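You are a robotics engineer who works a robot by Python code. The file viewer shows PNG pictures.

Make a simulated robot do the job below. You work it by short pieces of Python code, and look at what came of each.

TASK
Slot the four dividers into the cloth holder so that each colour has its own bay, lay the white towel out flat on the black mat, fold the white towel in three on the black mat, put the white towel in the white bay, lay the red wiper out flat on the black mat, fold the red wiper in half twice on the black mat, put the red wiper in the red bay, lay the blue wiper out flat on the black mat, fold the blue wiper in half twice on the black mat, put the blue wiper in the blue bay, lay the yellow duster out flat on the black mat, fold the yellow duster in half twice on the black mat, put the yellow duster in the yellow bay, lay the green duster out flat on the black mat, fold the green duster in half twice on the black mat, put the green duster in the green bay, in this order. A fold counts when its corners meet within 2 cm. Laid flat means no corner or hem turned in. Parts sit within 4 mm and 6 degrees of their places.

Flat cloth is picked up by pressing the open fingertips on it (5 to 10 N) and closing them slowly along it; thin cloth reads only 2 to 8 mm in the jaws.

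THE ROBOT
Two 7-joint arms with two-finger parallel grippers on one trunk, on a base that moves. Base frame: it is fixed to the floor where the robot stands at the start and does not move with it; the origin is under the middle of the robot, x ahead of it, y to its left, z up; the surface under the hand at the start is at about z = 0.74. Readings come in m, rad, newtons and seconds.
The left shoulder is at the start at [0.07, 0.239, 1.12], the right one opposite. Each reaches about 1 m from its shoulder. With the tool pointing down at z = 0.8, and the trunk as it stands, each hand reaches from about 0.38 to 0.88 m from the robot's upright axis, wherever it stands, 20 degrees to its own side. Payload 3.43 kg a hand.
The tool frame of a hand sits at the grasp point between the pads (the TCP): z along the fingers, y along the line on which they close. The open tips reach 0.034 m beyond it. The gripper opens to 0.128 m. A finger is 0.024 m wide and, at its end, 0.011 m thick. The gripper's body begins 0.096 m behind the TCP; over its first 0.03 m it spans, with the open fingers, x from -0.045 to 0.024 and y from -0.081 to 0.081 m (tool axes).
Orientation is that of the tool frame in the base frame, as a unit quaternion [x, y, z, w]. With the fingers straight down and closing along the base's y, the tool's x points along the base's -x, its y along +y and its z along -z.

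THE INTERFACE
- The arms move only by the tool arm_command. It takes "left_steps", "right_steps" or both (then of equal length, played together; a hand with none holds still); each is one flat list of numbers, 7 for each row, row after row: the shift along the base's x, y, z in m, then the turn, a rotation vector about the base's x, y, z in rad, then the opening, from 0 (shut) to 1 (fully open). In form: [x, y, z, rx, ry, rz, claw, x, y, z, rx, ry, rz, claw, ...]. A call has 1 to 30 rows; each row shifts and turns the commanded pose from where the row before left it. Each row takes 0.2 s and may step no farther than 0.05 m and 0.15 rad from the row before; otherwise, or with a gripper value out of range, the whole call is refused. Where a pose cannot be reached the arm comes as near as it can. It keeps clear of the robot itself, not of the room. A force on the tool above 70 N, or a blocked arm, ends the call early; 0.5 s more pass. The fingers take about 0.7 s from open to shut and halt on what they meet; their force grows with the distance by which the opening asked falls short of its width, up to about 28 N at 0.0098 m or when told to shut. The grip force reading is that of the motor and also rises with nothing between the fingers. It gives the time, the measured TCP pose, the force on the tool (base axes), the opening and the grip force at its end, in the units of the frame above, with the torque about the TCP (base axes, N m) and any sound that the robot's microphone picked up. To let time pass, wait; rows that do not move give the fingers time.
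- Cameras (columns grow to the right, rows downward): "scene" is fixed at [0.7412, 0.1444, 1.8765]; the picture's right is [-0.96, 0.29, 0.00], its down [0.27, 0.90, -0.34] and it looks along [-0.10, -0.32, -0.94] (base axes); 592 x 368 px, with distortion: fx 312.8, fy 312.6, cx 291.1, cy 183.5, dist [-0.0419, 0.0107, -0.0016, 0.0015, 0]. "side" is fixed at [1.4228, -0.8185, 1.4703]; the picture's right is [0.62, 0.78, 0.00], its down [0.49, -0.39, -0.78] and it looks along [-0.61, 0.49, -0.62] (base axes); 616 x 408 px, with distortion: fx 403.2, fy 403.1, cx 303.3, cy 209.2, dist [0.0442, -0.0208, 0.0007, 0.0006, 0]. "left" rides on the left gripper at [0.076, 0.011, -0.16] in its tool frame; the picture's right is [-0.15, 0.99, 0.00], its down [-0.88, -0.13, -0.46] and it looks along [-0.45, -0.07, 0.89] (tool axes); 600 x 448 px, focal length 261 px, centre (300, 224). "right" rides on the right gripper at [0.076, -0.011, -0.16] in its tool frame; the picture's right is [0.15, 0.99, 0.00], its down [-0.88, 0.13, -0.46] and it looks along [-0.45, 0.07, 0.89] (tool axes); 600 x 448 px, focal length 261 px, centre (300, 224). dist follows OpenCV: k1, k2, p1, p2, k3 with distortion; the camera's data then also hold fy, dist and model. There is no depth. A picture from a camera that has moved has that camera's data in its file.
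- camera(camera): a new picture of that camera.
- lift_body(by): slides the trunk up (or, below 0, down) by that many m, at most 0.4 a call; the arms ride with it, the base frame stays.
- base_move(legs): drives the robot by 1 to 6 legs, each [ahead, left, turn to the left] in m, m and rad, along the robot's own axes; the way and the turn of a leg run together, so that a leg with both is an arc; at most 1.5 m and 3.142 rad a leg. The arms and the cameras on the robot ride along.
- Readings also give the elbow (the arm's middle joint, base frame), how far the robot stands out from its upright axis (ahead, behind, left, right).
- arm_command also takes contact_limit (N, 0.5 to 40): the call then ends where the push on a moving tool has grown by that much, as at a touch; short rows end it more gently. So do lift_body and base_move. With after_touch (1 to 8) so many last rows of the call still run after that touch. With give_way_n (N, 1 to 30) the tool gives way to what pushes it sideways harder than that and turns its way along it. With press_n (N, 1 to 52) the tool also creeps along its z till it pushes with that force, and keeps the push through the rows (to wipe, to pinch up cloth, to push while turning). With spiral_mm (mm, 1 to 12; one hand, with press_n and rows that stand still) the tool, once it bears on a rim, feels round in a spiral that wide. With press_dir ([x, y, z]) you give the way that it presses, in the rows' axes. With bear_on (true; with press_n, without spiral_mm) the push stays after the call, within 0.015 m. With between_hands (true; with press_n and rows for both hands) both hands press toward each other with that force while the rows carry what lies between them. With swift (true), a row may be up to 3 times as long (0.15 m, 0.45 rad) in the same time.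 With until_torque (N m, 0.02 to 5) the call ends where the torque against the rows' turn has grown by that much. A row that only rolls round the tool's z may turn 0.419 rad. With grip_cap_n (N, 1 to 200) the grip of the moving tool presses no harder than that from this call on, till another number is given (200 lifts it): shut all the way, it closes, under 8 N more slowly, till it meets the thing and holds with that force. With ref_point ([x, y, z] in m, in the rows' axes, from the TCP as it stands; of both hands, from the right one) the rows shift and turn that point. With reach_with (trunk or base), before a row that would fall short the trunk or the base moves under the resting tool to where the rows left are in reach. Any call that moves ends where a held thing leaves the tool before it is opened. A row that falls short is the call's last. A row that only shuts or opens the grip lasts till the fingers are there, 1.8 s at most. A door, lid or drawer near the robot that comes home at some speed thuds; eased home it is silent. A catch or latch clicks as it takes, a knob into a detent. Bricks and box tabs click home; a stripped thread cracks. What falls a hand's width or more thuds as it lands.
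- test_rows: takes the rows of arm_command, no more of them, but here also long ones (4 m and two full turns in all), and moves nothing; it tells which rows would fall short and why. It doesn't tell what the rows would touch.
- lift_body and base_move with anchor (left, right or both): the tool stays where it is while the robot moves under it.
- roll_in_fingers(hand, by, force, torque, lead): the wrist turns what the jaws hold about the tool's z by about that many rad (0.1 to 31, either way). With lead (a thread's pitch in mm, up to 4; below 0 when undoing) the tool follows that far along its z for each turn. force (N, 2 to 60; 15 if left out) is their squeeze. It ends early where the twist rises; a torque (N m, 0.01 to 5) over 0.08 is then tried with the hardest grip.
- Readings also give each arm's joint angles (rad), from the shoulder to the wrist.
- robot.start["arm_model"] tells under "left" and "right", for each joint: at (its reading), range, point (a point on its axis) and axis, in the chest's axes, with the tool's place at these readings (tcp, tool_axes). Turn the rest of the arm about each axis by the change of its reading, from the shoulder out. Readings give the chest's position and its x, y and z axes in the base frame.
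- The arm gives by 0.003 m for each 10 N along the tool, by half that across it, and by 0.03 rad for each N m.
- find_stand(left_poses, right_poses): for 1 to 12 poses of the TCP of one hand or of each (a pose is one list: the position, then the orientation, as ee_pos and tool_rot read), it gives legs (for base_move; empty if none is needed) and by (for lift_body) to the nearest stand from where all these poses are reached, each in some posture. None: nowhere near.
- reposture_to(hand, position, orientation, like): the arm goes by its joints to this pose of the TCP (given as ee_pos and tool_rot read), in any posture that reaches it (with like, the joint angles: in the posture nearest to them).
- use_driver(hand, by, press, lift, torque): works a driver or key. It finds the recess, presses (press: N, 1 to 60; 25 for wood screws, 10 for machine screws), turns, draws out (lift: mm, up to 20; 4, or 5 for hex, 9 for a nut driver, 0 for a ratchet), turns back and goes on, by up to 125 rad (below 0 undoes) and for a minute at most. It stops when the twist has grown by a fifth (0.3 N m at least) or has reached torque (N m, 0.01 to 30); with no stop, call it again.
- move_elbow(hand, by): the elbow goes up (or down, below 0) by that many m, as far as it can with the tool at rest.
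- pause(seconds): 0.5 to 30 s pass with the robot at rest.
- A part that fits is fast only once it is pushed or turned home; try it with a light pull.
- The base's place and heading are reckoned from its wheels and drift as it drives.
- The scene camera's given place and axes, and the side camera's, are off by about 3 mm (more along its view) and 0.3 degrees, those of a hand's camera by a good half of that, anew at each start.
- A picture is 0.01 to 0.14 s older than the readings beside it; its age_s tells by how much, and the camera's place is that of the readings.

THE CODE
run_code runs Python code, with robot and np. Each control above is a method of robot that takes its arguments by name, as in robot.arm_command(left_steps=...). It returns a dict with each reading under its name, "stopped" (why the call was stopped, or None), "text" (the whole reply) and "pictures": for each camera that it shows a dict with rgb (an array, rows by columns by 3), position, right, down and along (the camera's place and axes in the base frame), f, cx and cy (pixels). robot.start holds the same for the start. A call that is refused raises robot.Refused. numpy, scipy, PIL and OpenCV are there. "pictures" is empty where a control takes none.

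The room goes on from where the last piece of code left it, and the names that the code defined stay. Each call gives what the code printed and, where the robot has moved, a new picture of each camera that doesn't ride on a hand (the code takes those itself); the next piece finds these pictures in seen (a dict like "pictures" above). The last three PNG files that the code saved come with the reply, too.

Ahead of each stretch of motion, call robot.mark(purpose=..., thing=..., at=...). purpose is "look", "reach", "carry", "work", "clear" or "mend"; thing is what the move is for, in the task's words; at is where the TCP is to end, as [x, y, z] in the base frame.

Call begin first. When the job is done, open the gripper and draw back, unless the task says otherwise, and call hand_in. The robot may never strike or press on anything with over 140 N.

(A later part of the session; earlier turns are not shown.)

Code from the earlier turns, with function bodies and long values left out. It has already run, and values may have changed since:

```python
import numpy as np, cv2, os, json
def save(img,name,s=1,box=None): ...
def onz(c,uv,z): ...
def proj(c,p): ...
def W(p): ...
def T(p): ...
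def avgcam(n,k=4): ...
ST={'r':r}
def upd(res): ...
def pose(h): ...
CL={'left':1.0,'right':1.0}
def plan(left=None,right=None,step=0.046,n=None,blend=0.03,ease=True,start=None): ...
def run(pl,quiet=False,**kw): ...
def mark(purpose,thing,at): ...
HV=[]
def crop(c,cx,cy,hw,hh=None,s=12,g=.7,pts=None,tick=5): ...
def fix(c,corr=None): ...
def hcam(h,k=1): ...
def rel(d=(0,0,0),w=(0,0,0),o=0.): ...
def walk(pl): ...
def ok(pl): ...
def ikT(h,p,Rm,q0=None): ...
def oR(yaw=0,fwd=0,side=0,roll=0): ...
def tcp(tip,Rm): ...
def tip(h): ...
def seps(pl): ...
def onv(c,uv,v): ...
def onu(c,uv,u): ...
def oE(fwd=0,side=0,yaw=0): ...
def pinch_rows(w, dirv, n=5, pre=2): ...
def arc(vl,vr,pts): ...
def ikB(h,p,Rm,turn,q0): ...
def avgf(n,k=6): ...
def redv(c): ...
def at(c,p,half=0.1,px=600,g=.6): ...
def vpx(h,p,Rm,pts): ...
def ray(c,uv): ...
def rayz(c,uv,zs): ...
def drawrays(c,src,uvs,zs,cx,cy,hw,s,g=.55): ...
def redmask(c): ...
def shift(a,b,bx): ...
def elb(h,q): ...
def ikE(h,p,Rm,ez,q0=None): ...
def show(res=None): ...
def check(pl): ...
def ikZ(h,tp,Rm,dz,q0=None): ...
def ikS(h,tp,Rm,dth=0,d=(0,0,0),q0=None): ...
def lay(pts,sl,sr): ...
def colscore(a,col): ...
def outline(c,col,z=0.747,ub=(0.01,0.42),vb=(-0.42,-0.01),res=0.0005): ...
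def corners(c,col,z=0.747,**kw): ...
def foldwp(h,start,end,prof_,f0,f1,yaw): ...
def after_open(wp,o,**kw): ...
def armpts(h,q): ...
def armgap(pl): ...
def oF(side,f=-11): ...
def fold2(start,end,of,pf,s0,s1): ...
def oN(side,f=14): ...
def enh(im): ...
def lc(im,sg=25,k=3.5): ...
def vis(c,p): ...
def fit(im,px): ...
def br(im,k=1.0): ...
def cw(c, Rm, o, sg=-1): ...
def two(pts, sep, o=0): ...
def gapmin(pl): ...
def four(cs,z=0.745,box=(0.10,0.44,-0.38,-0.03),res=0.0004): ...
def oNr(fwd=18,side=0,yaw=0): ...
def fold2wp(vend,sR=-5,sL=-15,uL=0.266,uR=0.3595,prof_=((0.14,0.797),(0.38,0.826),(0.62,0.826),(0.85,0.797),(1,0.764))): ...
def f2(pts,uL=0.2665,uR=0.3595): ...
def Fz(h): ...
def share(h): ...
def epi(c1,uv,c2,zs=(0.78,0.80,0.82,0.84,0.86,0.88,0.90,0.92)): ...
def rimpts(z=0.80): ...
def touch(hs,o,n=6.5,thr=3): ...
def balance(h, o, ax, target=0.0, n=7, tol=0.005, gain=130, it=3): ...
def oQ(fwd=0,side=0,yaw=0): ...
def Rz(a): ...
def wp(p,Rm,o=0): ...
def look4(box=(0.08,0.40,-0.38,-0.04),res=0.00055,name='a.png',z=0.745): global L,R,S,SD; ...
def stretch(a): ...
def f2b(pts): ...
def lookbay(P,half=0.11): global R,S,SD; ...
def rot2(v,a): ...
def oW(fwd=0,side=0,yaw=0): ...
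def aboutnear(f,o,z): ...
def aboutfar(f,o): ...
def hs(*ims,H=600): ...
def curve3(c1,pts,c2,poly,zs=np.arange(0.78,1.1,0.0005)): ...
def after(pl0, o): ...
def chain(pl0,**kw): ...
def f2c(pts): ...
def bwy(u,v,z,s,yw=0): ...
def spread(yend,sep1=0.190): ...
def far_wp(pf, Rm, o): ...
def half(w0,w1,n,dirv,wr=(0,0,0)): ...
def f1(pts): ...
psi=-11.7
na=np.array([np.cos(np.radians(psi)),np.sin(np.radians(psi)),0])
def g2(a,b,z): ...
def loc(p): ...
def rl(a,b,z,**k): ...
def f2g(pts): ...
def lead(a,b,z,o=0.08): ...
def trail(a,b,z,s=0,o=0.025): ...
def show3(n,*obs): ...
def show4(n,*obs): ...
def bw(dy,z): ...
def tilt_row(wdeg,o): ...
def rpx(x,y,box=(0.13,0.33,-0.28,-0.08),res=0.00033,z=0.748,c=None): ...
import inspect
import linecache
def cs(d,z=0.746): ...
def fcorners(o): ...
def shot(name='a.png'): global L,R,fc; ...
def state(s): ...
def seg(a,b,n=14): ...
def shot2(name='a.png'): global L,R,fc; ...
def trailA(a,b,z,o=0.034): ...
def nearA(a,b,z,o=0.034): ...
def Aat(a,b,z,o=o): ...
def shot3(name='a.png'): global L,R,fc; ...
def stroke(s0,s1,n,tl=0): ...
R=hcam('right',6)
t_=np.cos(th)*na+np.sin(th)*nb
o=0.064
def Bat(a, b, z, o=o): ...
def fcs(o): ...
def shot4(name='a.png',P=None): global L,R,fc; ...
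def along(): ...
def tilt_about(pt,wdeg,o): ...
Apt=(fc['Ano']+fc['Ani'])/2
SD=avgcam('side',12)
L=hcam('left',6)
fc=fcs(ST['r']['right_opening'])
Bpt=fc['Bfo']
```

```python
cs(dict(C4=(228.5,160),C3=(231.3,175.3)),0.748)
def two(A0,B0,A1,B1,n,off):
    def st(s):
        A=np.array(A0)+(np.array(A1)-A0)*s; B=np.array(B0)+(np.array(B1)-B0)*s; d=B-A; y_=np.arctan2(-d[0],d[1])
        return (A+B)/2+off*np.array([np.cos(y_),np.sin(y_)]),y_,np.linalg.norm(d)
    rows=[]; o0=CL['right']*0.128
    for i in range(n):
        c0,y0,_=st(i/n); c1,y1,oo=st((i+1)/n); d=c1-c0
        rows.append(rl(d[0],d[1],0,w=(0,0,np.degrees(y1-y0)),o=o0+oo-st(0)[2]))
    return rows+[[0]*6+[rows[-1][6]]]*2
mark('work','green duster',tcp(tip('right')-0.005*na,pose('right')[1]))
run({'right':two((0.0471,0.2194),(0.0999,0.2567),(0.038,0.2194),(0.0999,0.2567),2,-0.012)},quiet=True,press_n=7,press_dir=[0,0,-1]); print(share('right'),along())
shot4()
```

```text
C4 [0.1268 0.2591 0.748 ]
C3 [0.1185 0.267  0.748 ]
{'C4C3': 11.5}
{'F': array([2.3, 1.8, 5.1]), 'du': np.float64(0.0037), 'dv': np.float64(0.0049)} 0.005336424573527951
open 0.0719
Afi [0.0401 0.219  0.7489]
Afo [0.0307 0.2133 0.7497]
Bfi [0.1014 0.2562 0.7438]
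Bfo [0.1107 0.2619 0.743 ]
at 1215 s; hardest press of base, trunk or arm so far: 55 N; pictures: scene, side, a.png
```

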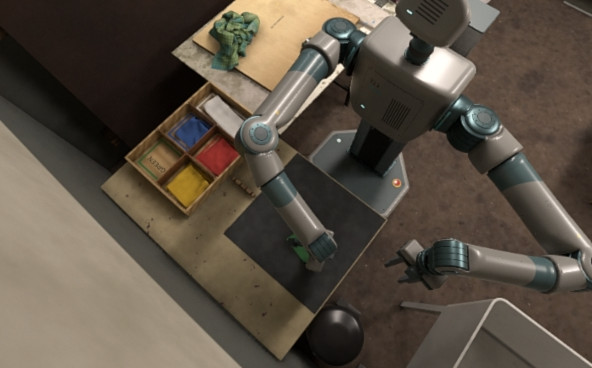

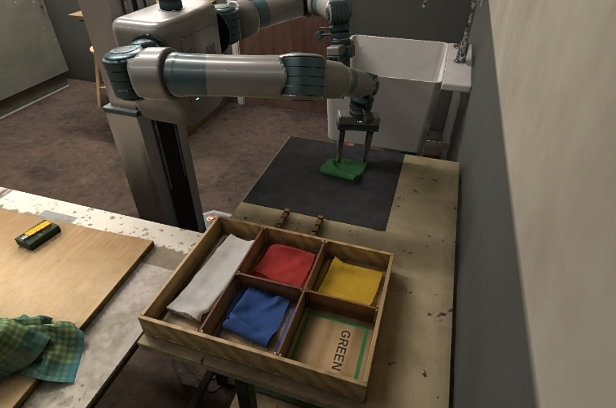

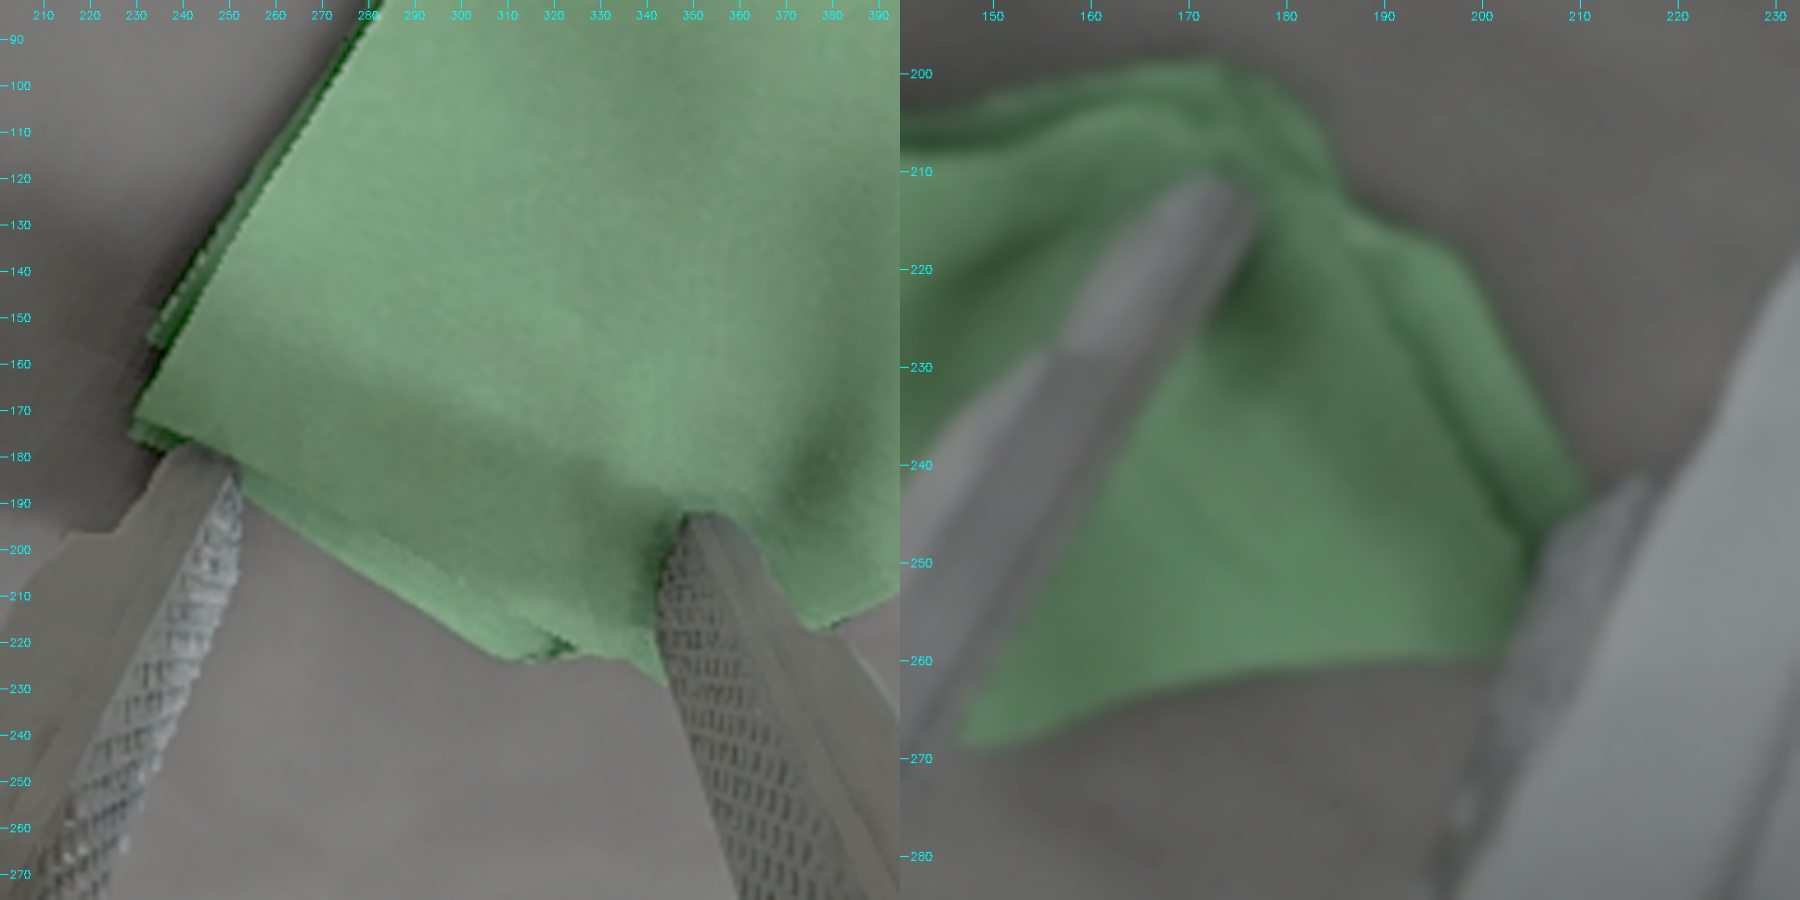

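```python
for z in (0.745,0.752): cs(dict(C4=(229.2,170.8),C3=(228.3,175),C2=(232.2,154.7)),z)
print(proj(fix(R),W(g2(0.118,0.2505,0.7445))))
look4((0.13,0.33,-0.28,-0.08),0.00033,'a.png',0.748)
save(hs(crop(R,238,160,22,s=18,g=0.45),at(avgcam('side',10),g2(0.06,0.2,0.755),0.085,900),H=800),'b.png')
```

```text
C4 [0.1182 0.2635 0.745 ]
C3 [0.117  0.2667 0.745 ]
C2 [0.123  0.2519 0.745 ]
{'C4C3': 3.4, 'C4C2': 12.6, 'C3C2': 16.0}
C4 [0.1186 0.2608 0.752 ]
C3 [0.1174 0.2639 0.752 ]
C2 [0.1232 0.2496 0.752 ]
{'C4C3': 3.3, 'C4C2': 12.1, 'C3C2': 15.4}
[239.2473 157.3707]
at 1215 s; hardest press of base, trunk or arm so far: 55 N; pictures: a.png, b.png
```

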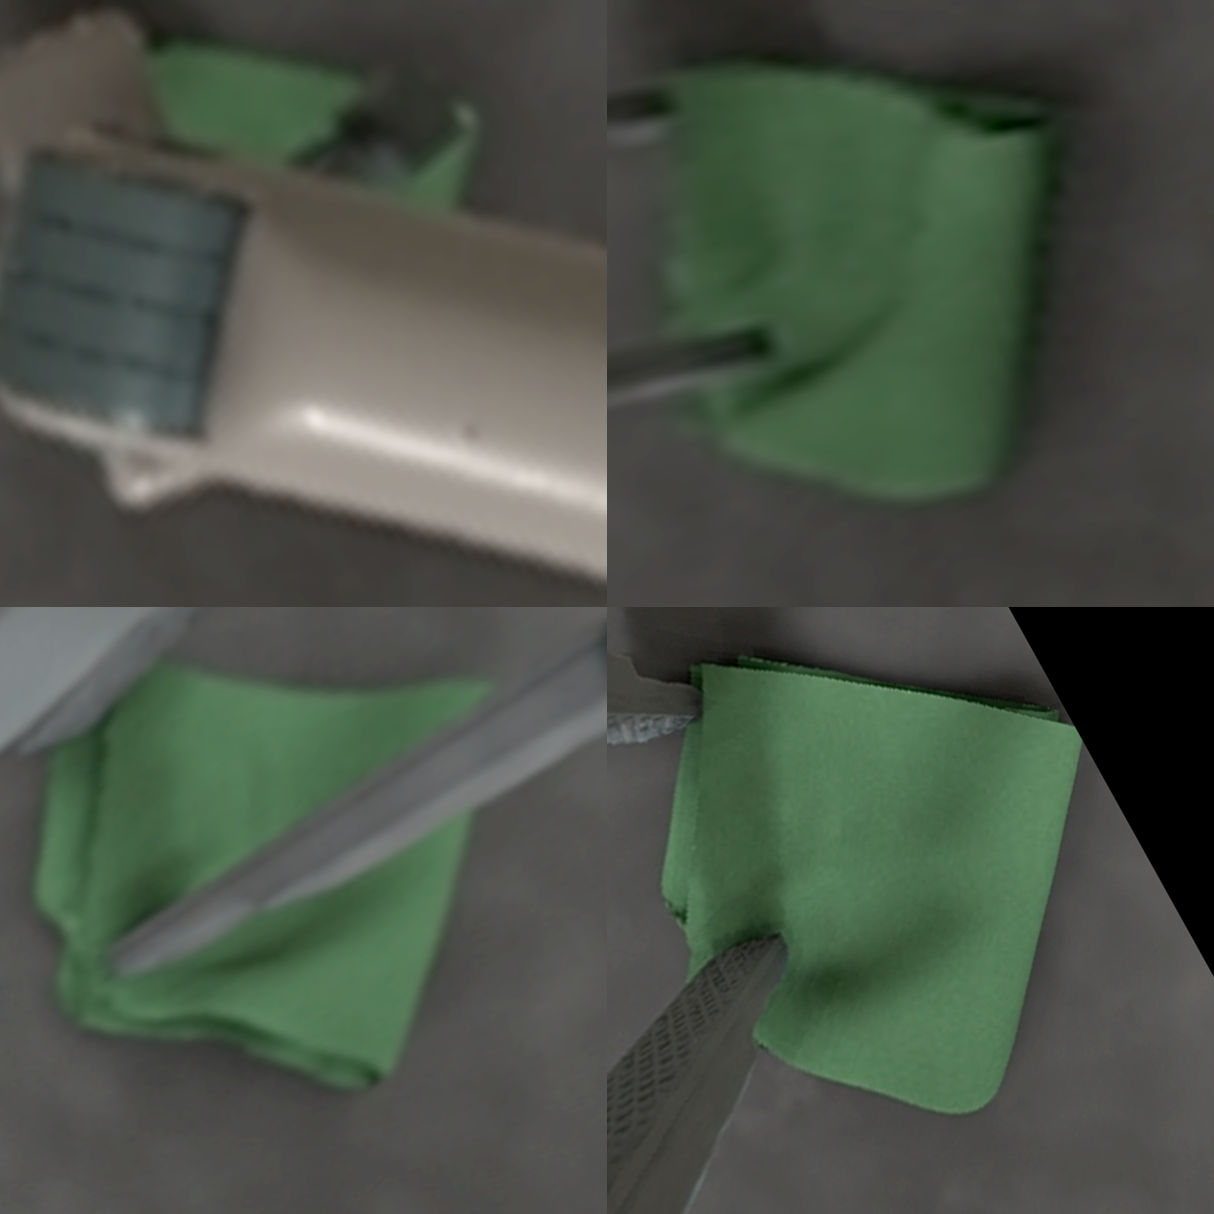

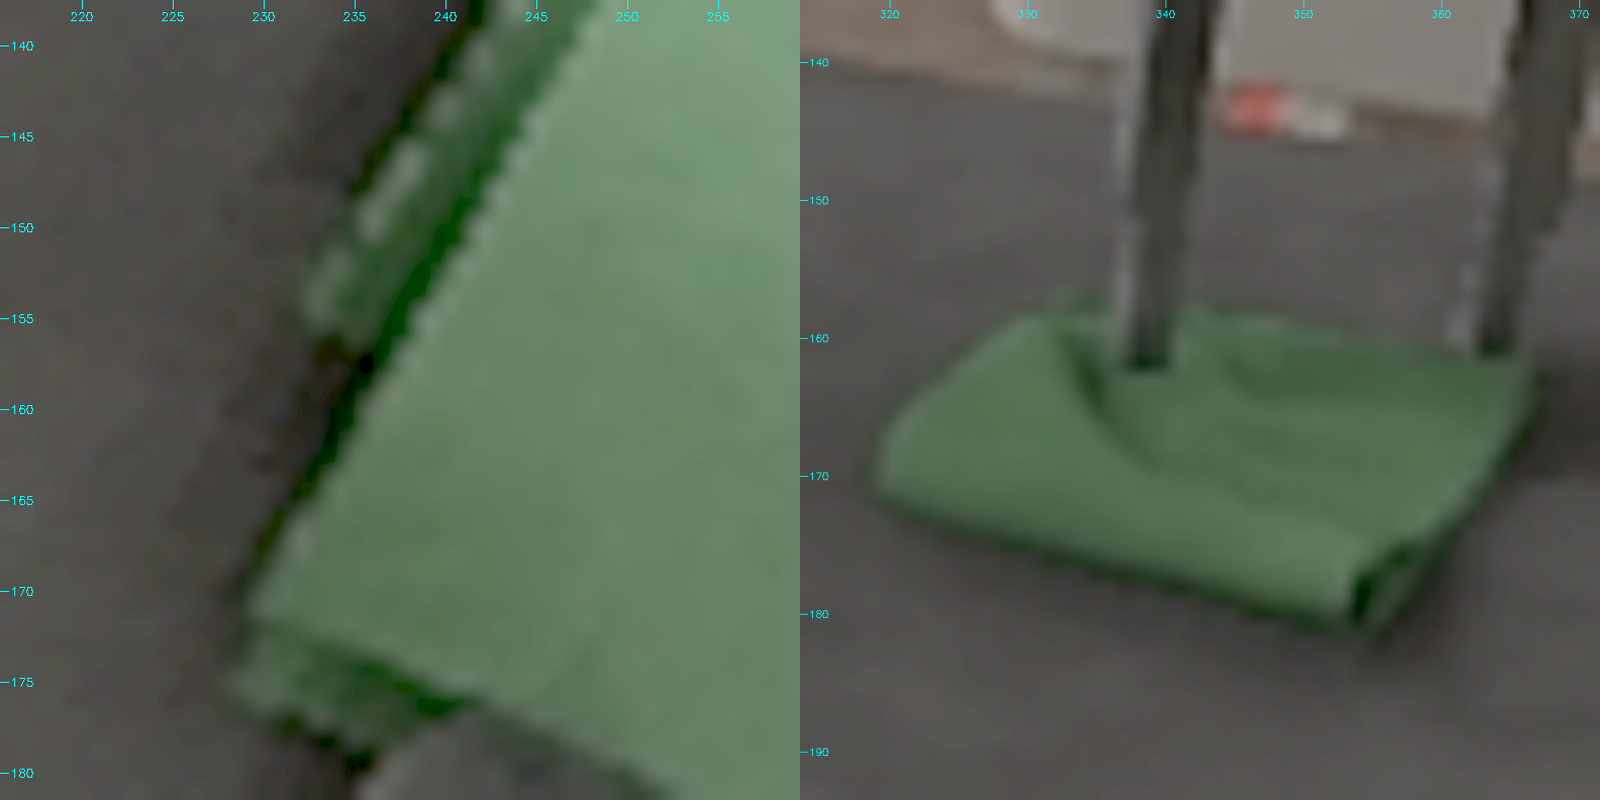

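```python
run({'right':two((0.040,0.219),(0.1014,0.2562),(0.0350,0.2165),(0.1010,0.2495),2,-0.012)},quiet=True,press_n=7,press_dir=[0,0,-1]); print(share('right'),along())
shot4('c.png'); o1=CL['right']*0.128
wr=[wp(tip('right')+[0,0,0.020],pose('right')[1],o1),wp(g2(0.068,0.205,0.788),oR(psi-30,0,1),0.055),wp(g2(0.064,0.160,0.792),oR(psi,0,6),0.034)]
pl=plan(right=wr,n=11,blend=0.01); print(ok(pl))
mark('clear','green duster',wr[-1][0])
r=run(pl,quiet=True); upd(robot.pause(seconds=0.7))
look4((0.13,0.33,-0.28,-0.08),0.00033,'a.png',0.748); R=hcam('right',4); L=hcam('left',6)
P=g2(0.07,0.225,0.75)
save(hs(at(L,P,0.075,px=900),at(R,P,0.07,px=900,g=0.5),H=900),'b.png')
```

```text
{'F': array([0.1, 2.5, 6.1]), 'du': np.float64(0.0298), 'dv': np.float64(0.0009)} 0.027725693116330666
open 0.0719
Afi [0.0352 0.219  0.7485]
Afo [0.0254 0.2141 0.7492]
Bfi [0.0993 0.2512 0.7435]
Bfo [0.1091 0.2561 0.7427]
hands apart (0.115, 0) max u {'left': 0.209, 'right': 0.356} body z {'left': 0.998, 'right': 0.869} finger z {'left': 0.876, 'right': 0.742}
 | right elbow z>=1.14 margin (0.34, 7) q [ 1.74  0.24 -1.92  1.79 -1.49  1.13  1.71]
rows 11 | every row is in reach
True
at 1220 s; hardest press of base, trunk or arm so far: 55 N; pictures: scene, side, c.png, a.png, b.png
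```

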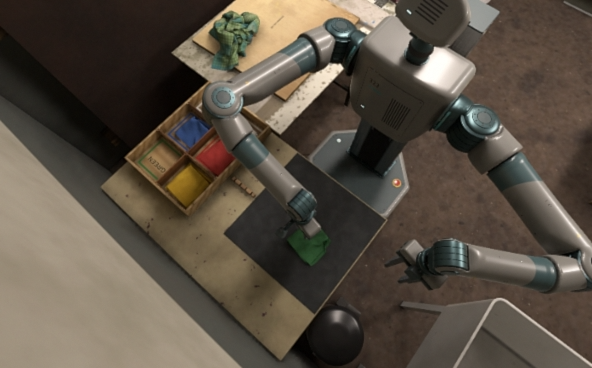

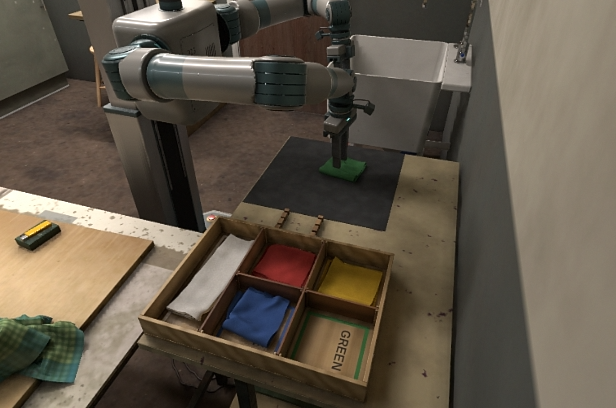

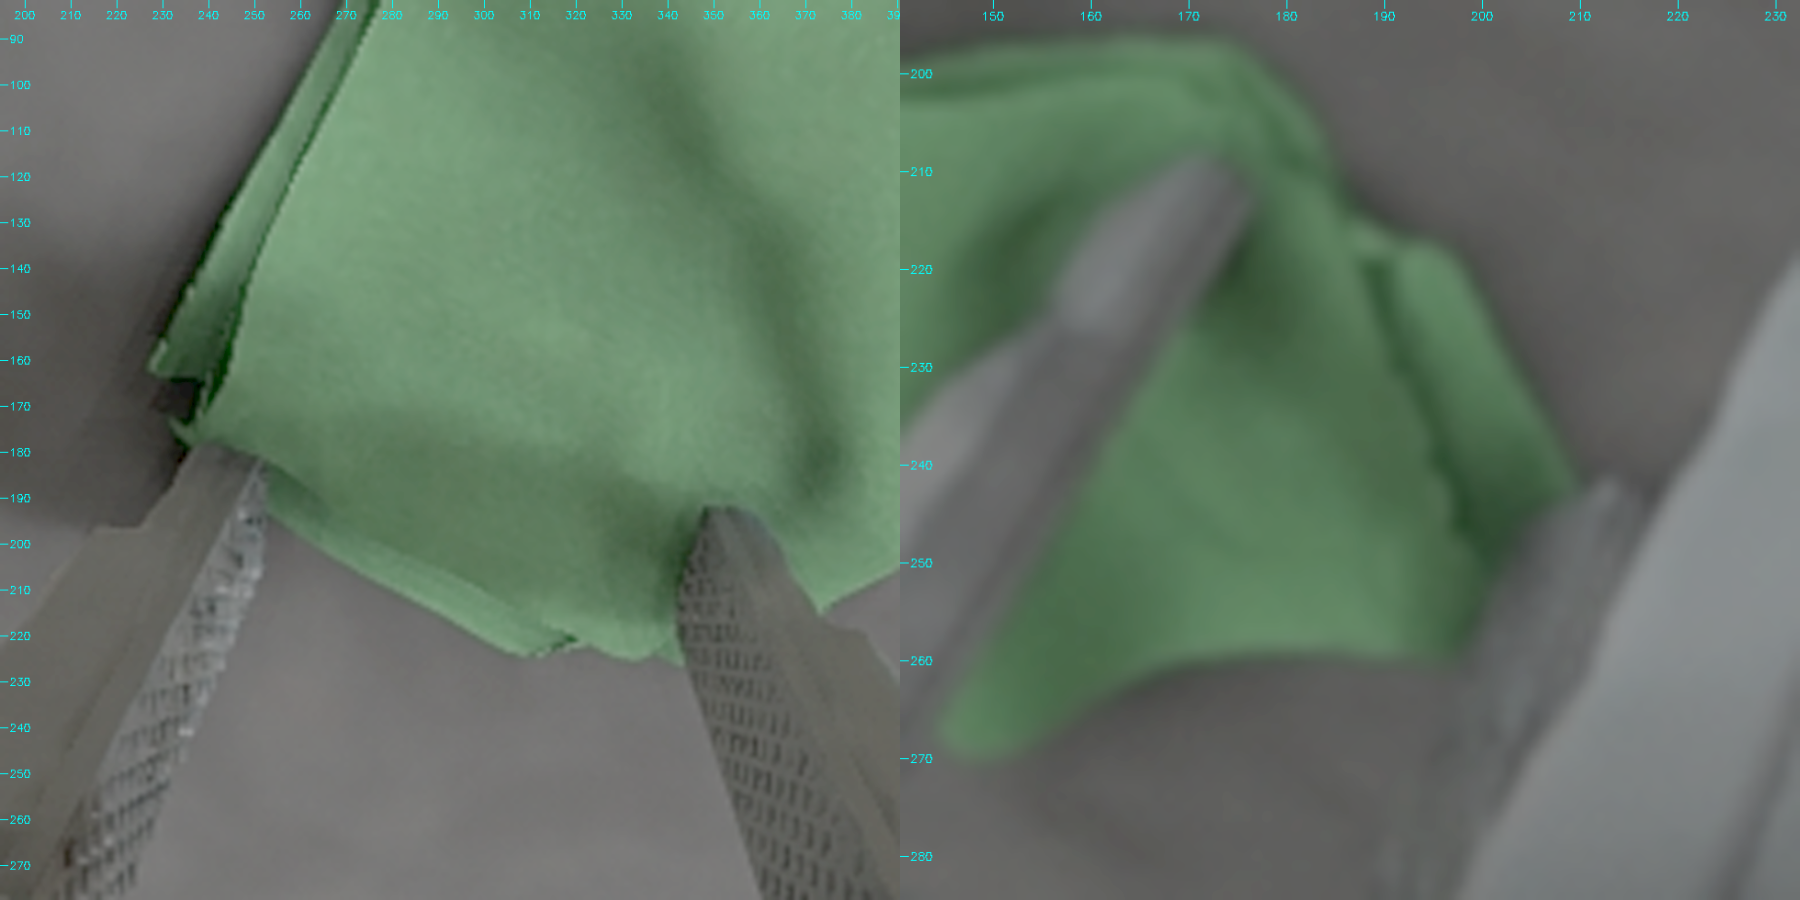

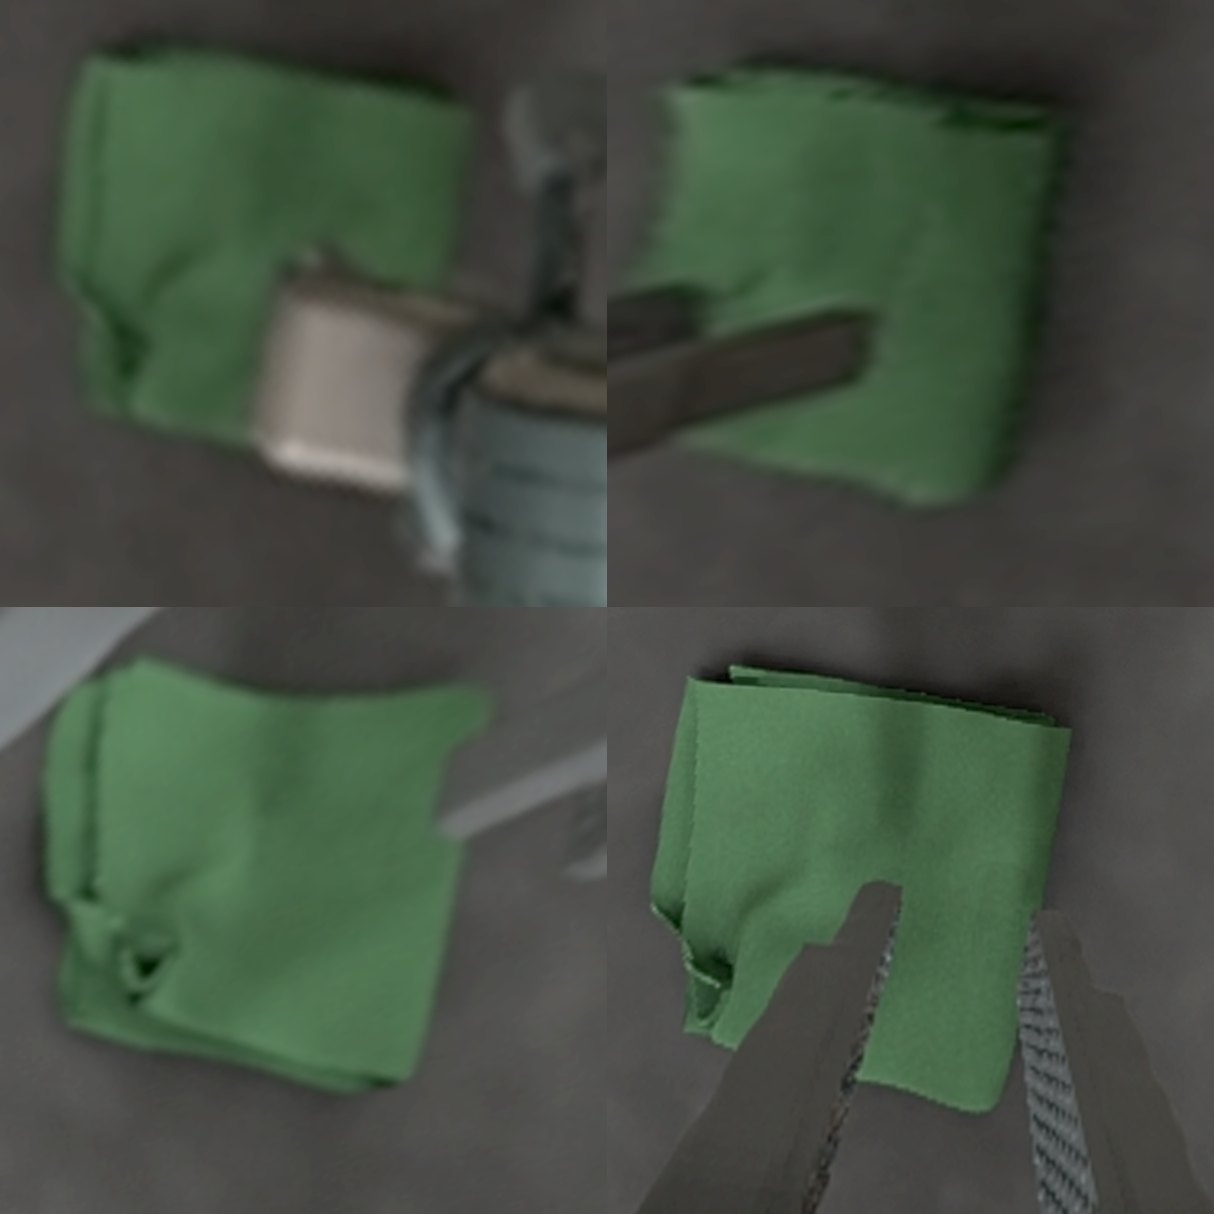

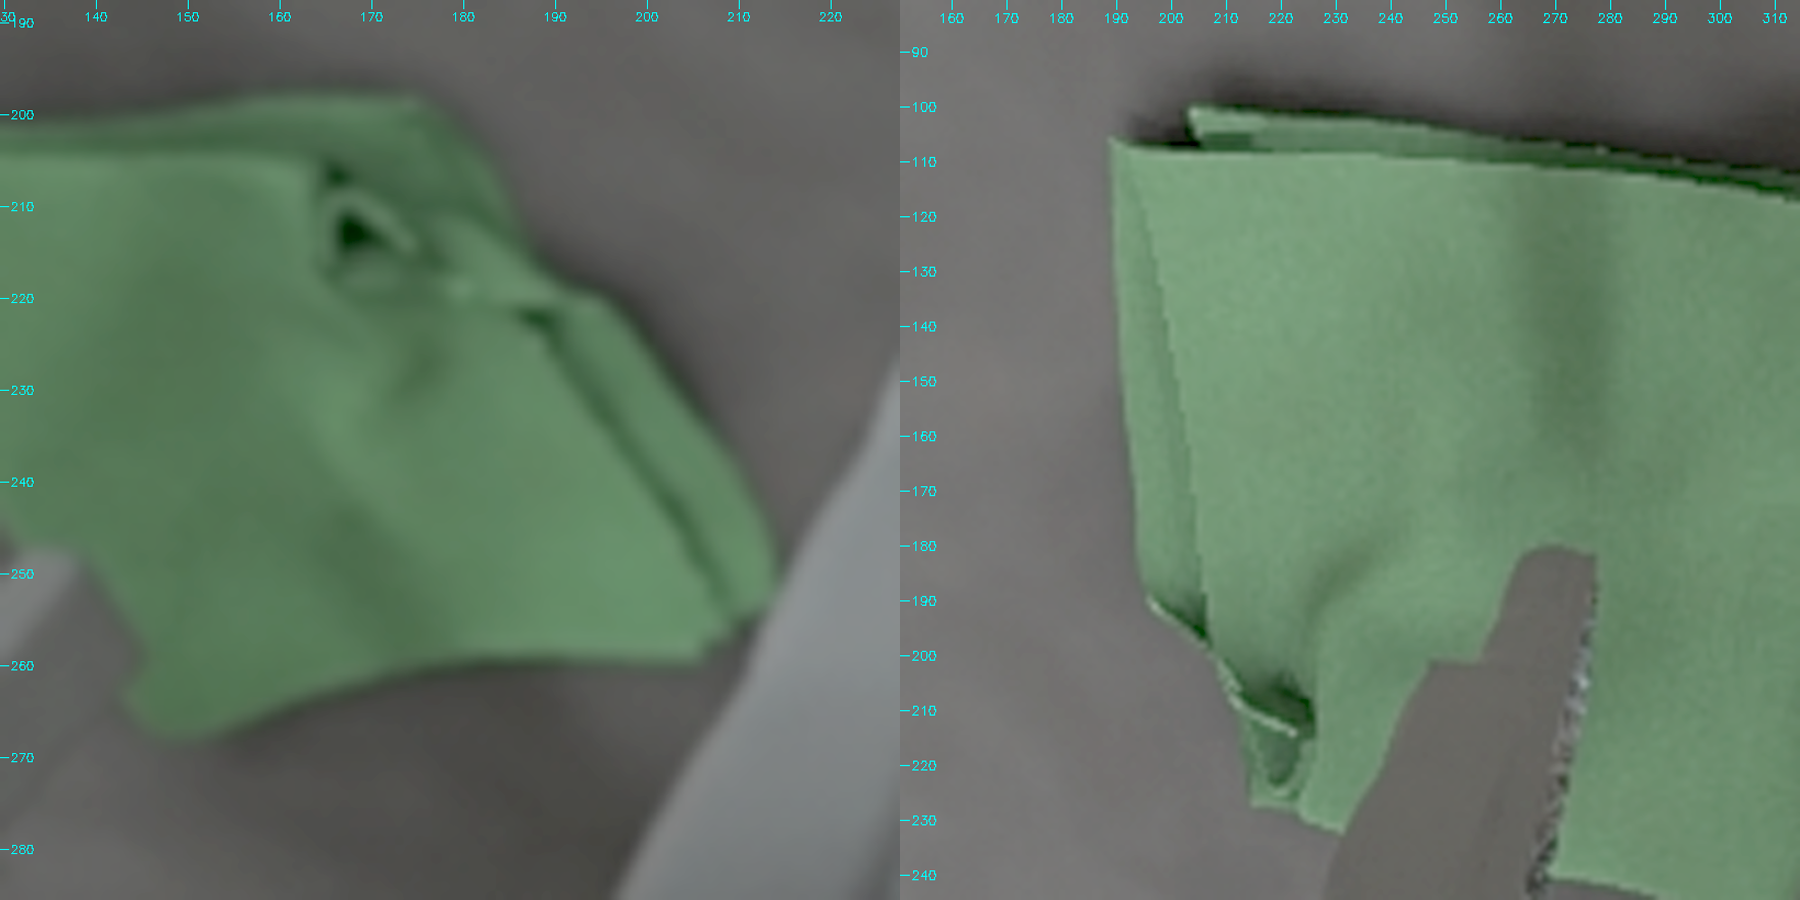

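```python
S=avgcam('scene',12); SD=avgcam('side',12)
c3=show3('C3',(R,(188.7,105.5)),(L,(214.2,252.5)))
c4=show3('C4',(R,(192.3,108)),(L,(209.5,256)))
c2=show3('C2',(R,(203,100)),(L,(206,259.5)))
c1=g2(0.118,0.2505,0.7445); C=[c1,c2,c3,c4]
print({f'{i+1}{j+1}':round(1000*np.linalg.norm(C[i]-C[j]),1) for i in range(4) for j in range(i+1,4)})
print(proj(fix(R),W(c1)),proj(fix(L),W(c1)))
P=g2(0.118,0.255,0.748)
save(np.vstack([hs(stretch(crop(L,207,255,14,s=28)),crop(R,200,106,18,s=22,g=0.45),H=700),hs(stretch(crop(S,*proj(fix(S),W(P)),9,s=44)),stretch(crop(SD,*proj(fix(SD),W(P)),10,s=40)),H=700)]),'a.png')
```

```text
C3 [ 0.3066 -0.1055  0.7447] [0.1123 0.2668 0.7447] [1.28, 0.57]
C4 [ 0.3052 -0.1116  0.7522] [0.1122 0.2606 0.7522] [0.42, 0.18]
C2 [ 0.3109 -0.1221  0.7518] [0.1199 0.2514 0.7518] [0.18, 0.08]
{'12': np.float64(7.6), '13': np.float64(17.3), '14': np.float64(13.9), '23': np.float64(18.6), '24': np.float64(12.0), '34': np.float64(9.8)}
[207.8756 102.501 ] [206.5899 255.7362]
at 1220 s; hardest press of base, trunk or arm so far: 55 N; pictures: a.png
```

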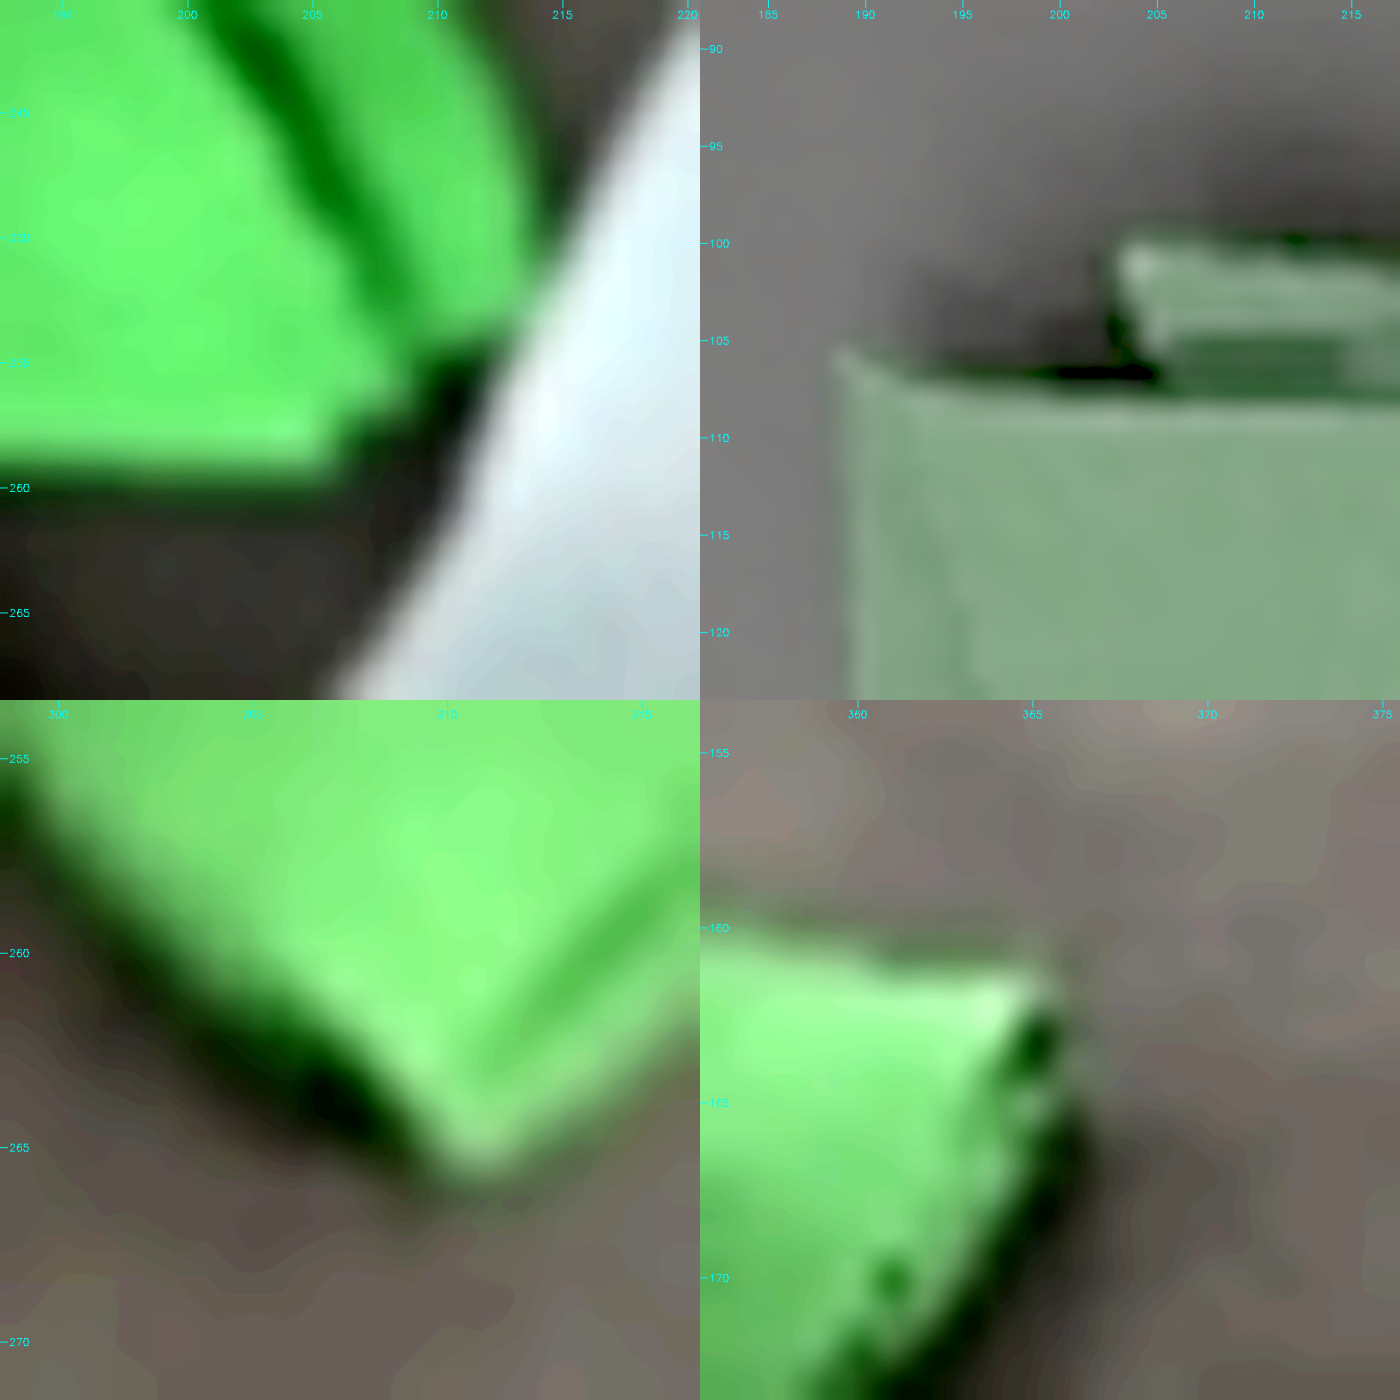

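```python
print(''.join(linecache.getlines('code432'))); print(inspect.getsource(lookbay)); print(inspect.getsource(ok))
idx=[i for i,c in enumerate(HV) if c['h']=='right' and np.linalg.norm((c['tool'][0]+0.034*c['tool'][1][:,2])[:2]-[0.222,-0.197])<0.014 and abs(c['tool'][1][1,2]-0.1)<0.04]
for i in idx: c=HV[i]; print(i,(c['tool'][0]+0.034*c['tool'][1][:,2]).round(4),c['tool'][1][:,2].round(3),c['open'])
ims=[crop(HV[i],300,190,90,s=3,tick=20) for i in idx[:5]]
save(hs(*ims,H=400),'a.png')
for z in (0.748,0.755,0.76): 
    print(z,[loc(T(onz(fix(R),rpx(x-607,y-607),z))) for x,y in ((1072,729),(1044,903),(1000,1105),(1053,718))])
```

```text
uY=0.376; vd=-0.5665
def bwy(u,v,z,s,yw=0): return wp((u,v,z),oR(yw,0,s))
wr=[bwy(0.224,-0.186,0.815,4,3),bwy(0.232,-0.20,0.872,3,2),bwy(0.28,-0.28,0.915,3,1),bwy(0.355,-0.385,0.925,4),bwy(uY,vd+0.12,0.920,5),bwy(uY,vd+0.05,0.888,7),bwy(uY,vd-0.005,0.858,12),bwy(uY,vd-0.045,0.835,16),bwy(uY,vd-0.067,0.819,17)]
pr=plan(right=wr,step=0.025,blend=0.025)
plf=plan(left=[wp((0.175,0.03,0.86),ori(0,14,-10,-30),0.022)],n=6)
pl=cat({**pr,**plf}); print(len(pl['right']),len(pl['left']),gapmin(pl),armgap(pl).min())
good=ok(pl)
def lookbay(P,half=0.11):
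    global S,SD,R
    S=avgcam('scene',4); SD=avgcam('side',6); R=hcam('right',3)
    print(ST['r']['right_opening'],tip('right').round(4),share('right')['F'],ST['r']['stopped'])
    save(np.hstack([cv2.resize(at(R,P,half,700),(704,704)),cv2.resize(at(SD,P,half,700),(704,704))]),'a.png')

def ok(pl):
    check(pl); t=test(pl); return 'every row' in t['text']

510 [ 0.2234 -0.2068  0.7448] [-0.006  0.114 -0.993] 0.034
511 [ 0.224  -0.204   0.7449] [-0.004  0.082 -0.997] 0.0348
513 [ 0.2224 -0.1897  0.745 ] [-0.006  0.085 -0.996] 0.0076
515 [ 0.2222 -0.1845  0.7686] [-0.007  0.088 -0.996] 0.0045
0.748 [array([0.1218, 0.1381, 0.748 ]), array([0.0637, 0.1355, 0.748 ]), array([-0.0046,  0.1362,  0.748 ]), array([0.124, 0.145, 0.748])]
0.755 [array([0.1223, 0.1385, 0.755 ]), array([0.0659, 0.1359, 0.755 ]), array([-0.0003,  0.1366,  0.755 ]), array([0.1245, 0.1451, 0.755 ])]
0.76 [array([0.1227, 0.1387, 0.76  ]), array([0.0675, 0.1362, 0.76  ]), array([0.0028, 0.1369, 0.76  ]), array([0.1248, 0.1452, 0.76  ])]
at 1220 s; hardest press of base, trunk or arm so far: 55 N; pictures: a.png
```

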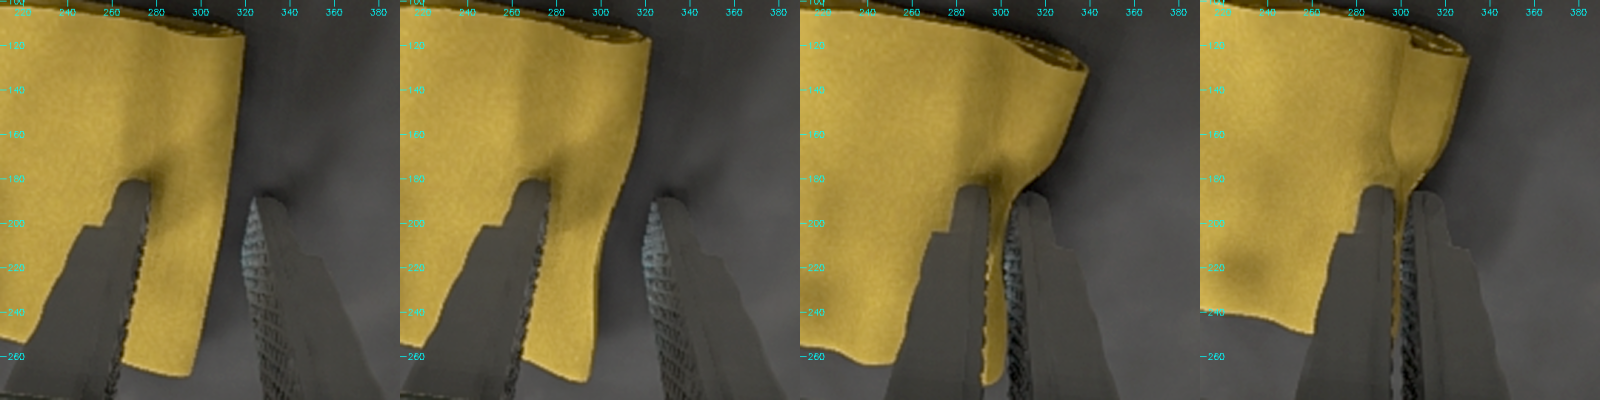

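```python
w0=0.036; Rg=oR(psi+1,0,5.8); cg=g2(0.060,0.1465,0.7525)
wr=[wp(g2(0.061,0.1475,0.775),Rg,w0),wp(cg,Rg,w0)]
pl=plan(right=wr,n=5,blend=0.006); print(ok(pl))
mark('reach','green duster',tcp(cg-[0,0,0.007],Rg)); run(pl,quiet=True)
touch(['right'],w0,n=7,thr=4)
R=hcam('right',4); L=hcam('left',4); SD=avgcam('side',8)
fc=fcorners(ST['r']['right_opening'])
for k in ('Afi','Afo','Bfi','Bfo'): print(k,loc(fc[k]))
save(hs(crop(R,280,180,110,s=4,tick=20,g=0.55),at(L,g2(0.06,0.2,0.75),0.09,900),H=880),'a.png')
```

```text
hands apart (0.16, 0) max u {'left': 0.209, 'right': 0.34} body z {'left': 0.998, 'right': 0.873} finger z {'left': 0.876, 'right': 0.749}
 | right elbow z>=1.14 margin (0.61, 3) q [ 1.68  0.25 -1.96  1.81 -1.57  1.1   1.72]
rows 5 | every row is in reach
True
right {'F': array([-0.2,  0.4,  6.4]), 'du': np.float64(0.0016), 'dv': np.float64(-0.0209)} [ 0.2292 -0.2137  0.7449]
Afi [0.0708 0.1274 0.7431]
Afo [0.0709 0.1164 0.742 ]
Bfi [0.0703 0.1633 0.7466]
Bfo [0.0701 0.1742 0.7477]
at 1224 s; hardest press of base, trunk or arm so far: 55 N; pictures: scene, side, a.png
```

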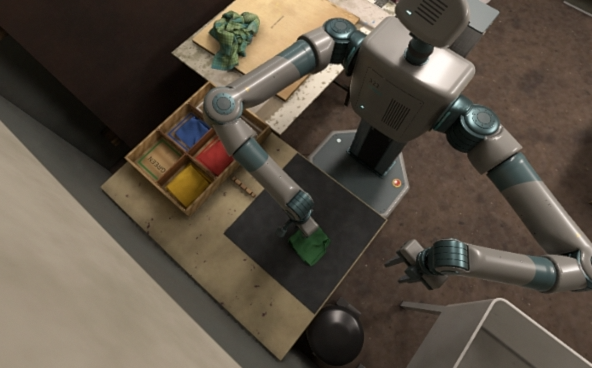

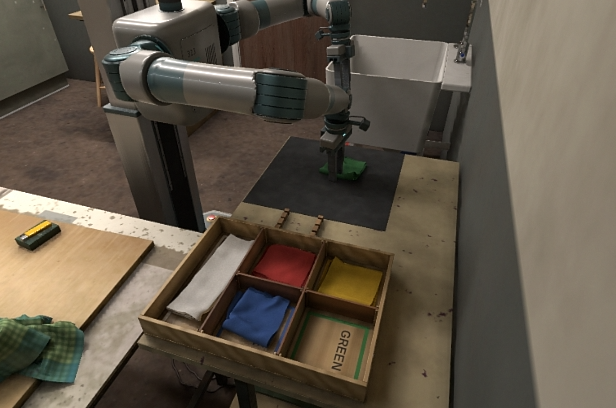

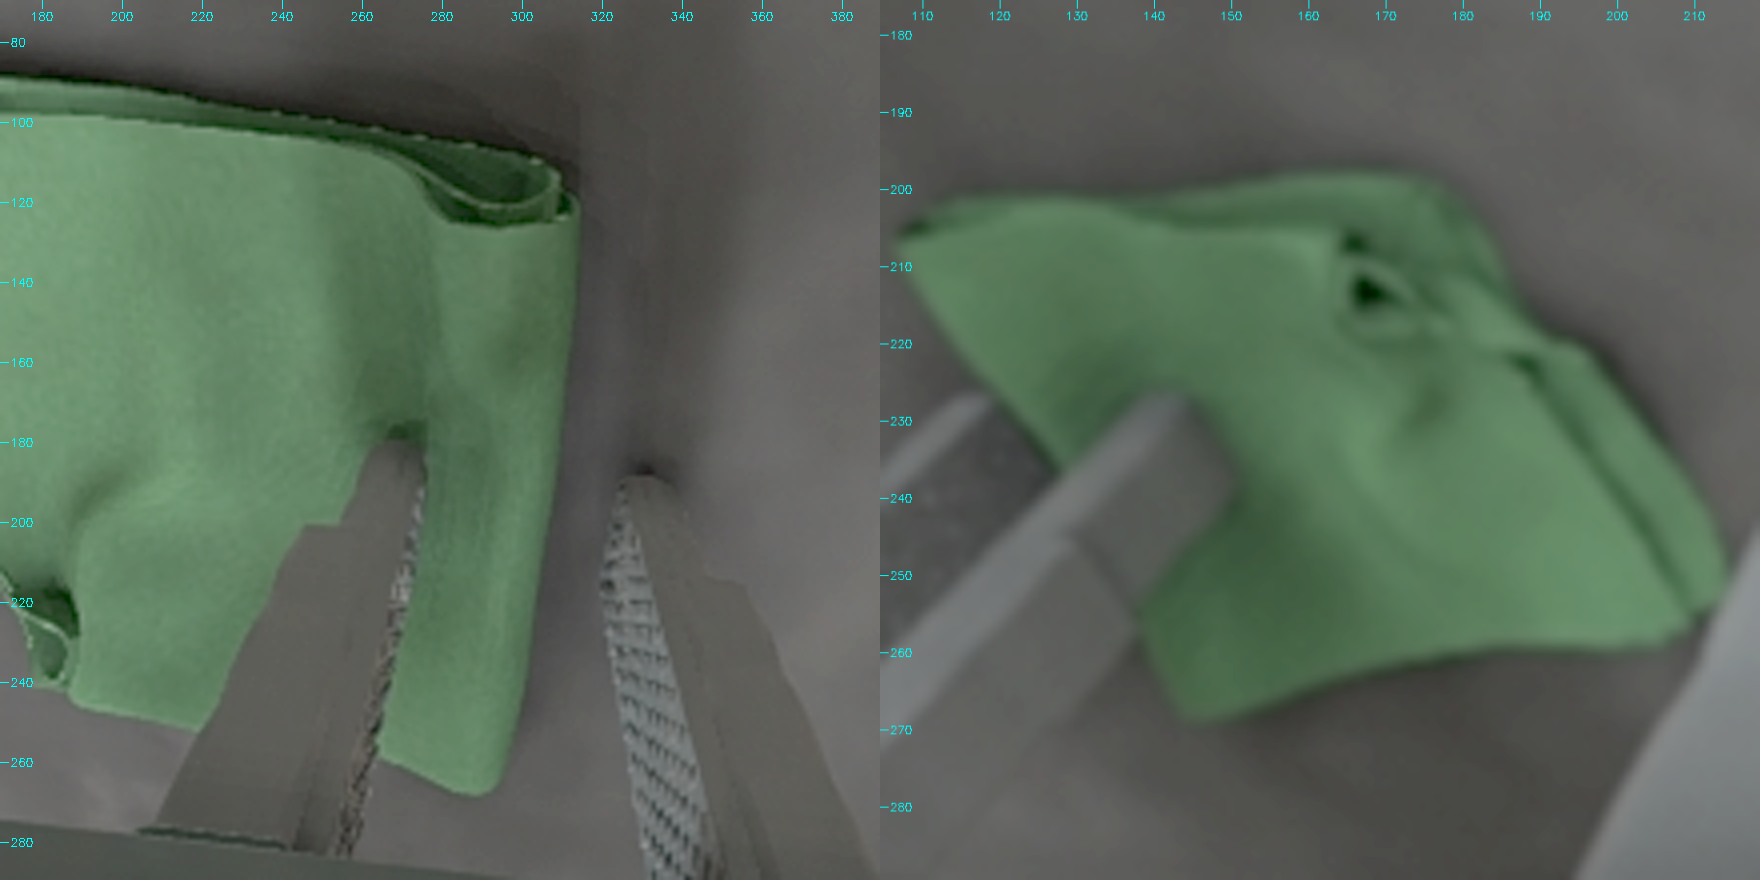

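```python
ng=np.array([np.cos(np.radians(psi+1)),np.sin(np.radians(psi+1)),0]); lg=np.array([-ng[1],ng[0],0])
mark('work','green duster',pose('right')[0]+lg*0.014)
run({'right':[tilt_row(-ng*1.3,w0),rel(o=w0),rel(-lg*0.0015,o=w0),rel(-lg*0.0015,o=w0),rel(o=w0)]},quiet=True,press_n=8,press_dir=[0,0,-1]); print(share('right'),loc(tip('right')))
Rb=hcam('right',3)
run({'right':half(w0,0.020,3,lg)+[rel(o=0.020)]},quiet=True,press_n=7,press_dir=[0,0,-1]); print(share('right'),loc(tip('right')),ST['r']['right_opening'])
R=hcam('right',4); L=hcam('left',4); SD=avgcam('side',8)
save(hs(crop(Rb,280,180,110,s=3,tick=20,g=0.55),crop(R,280,180,110,s=3,tick=20,g=0.55),at(SD,g2(0.06,0.18,0.75),0.09,660),H=660),'a.png')
```

```text
{'F': array([-0.8,  3.4,  8.9]), 'du': np.float64(0.0002), 'dv': np.float64(-0.0008)} [0.0593 0.1451 0.7441]
{'F': array([-2.4, -2.7,  8.2]), 'du': np.float64(0.0009), 'dv': np.float64(0.0112)} [0.0595 0.1485 0.7452] 0.0197
at 1226 s; hardest press of base, trunk or arm so far: 55 N; pictures: scene, side, a.png
```

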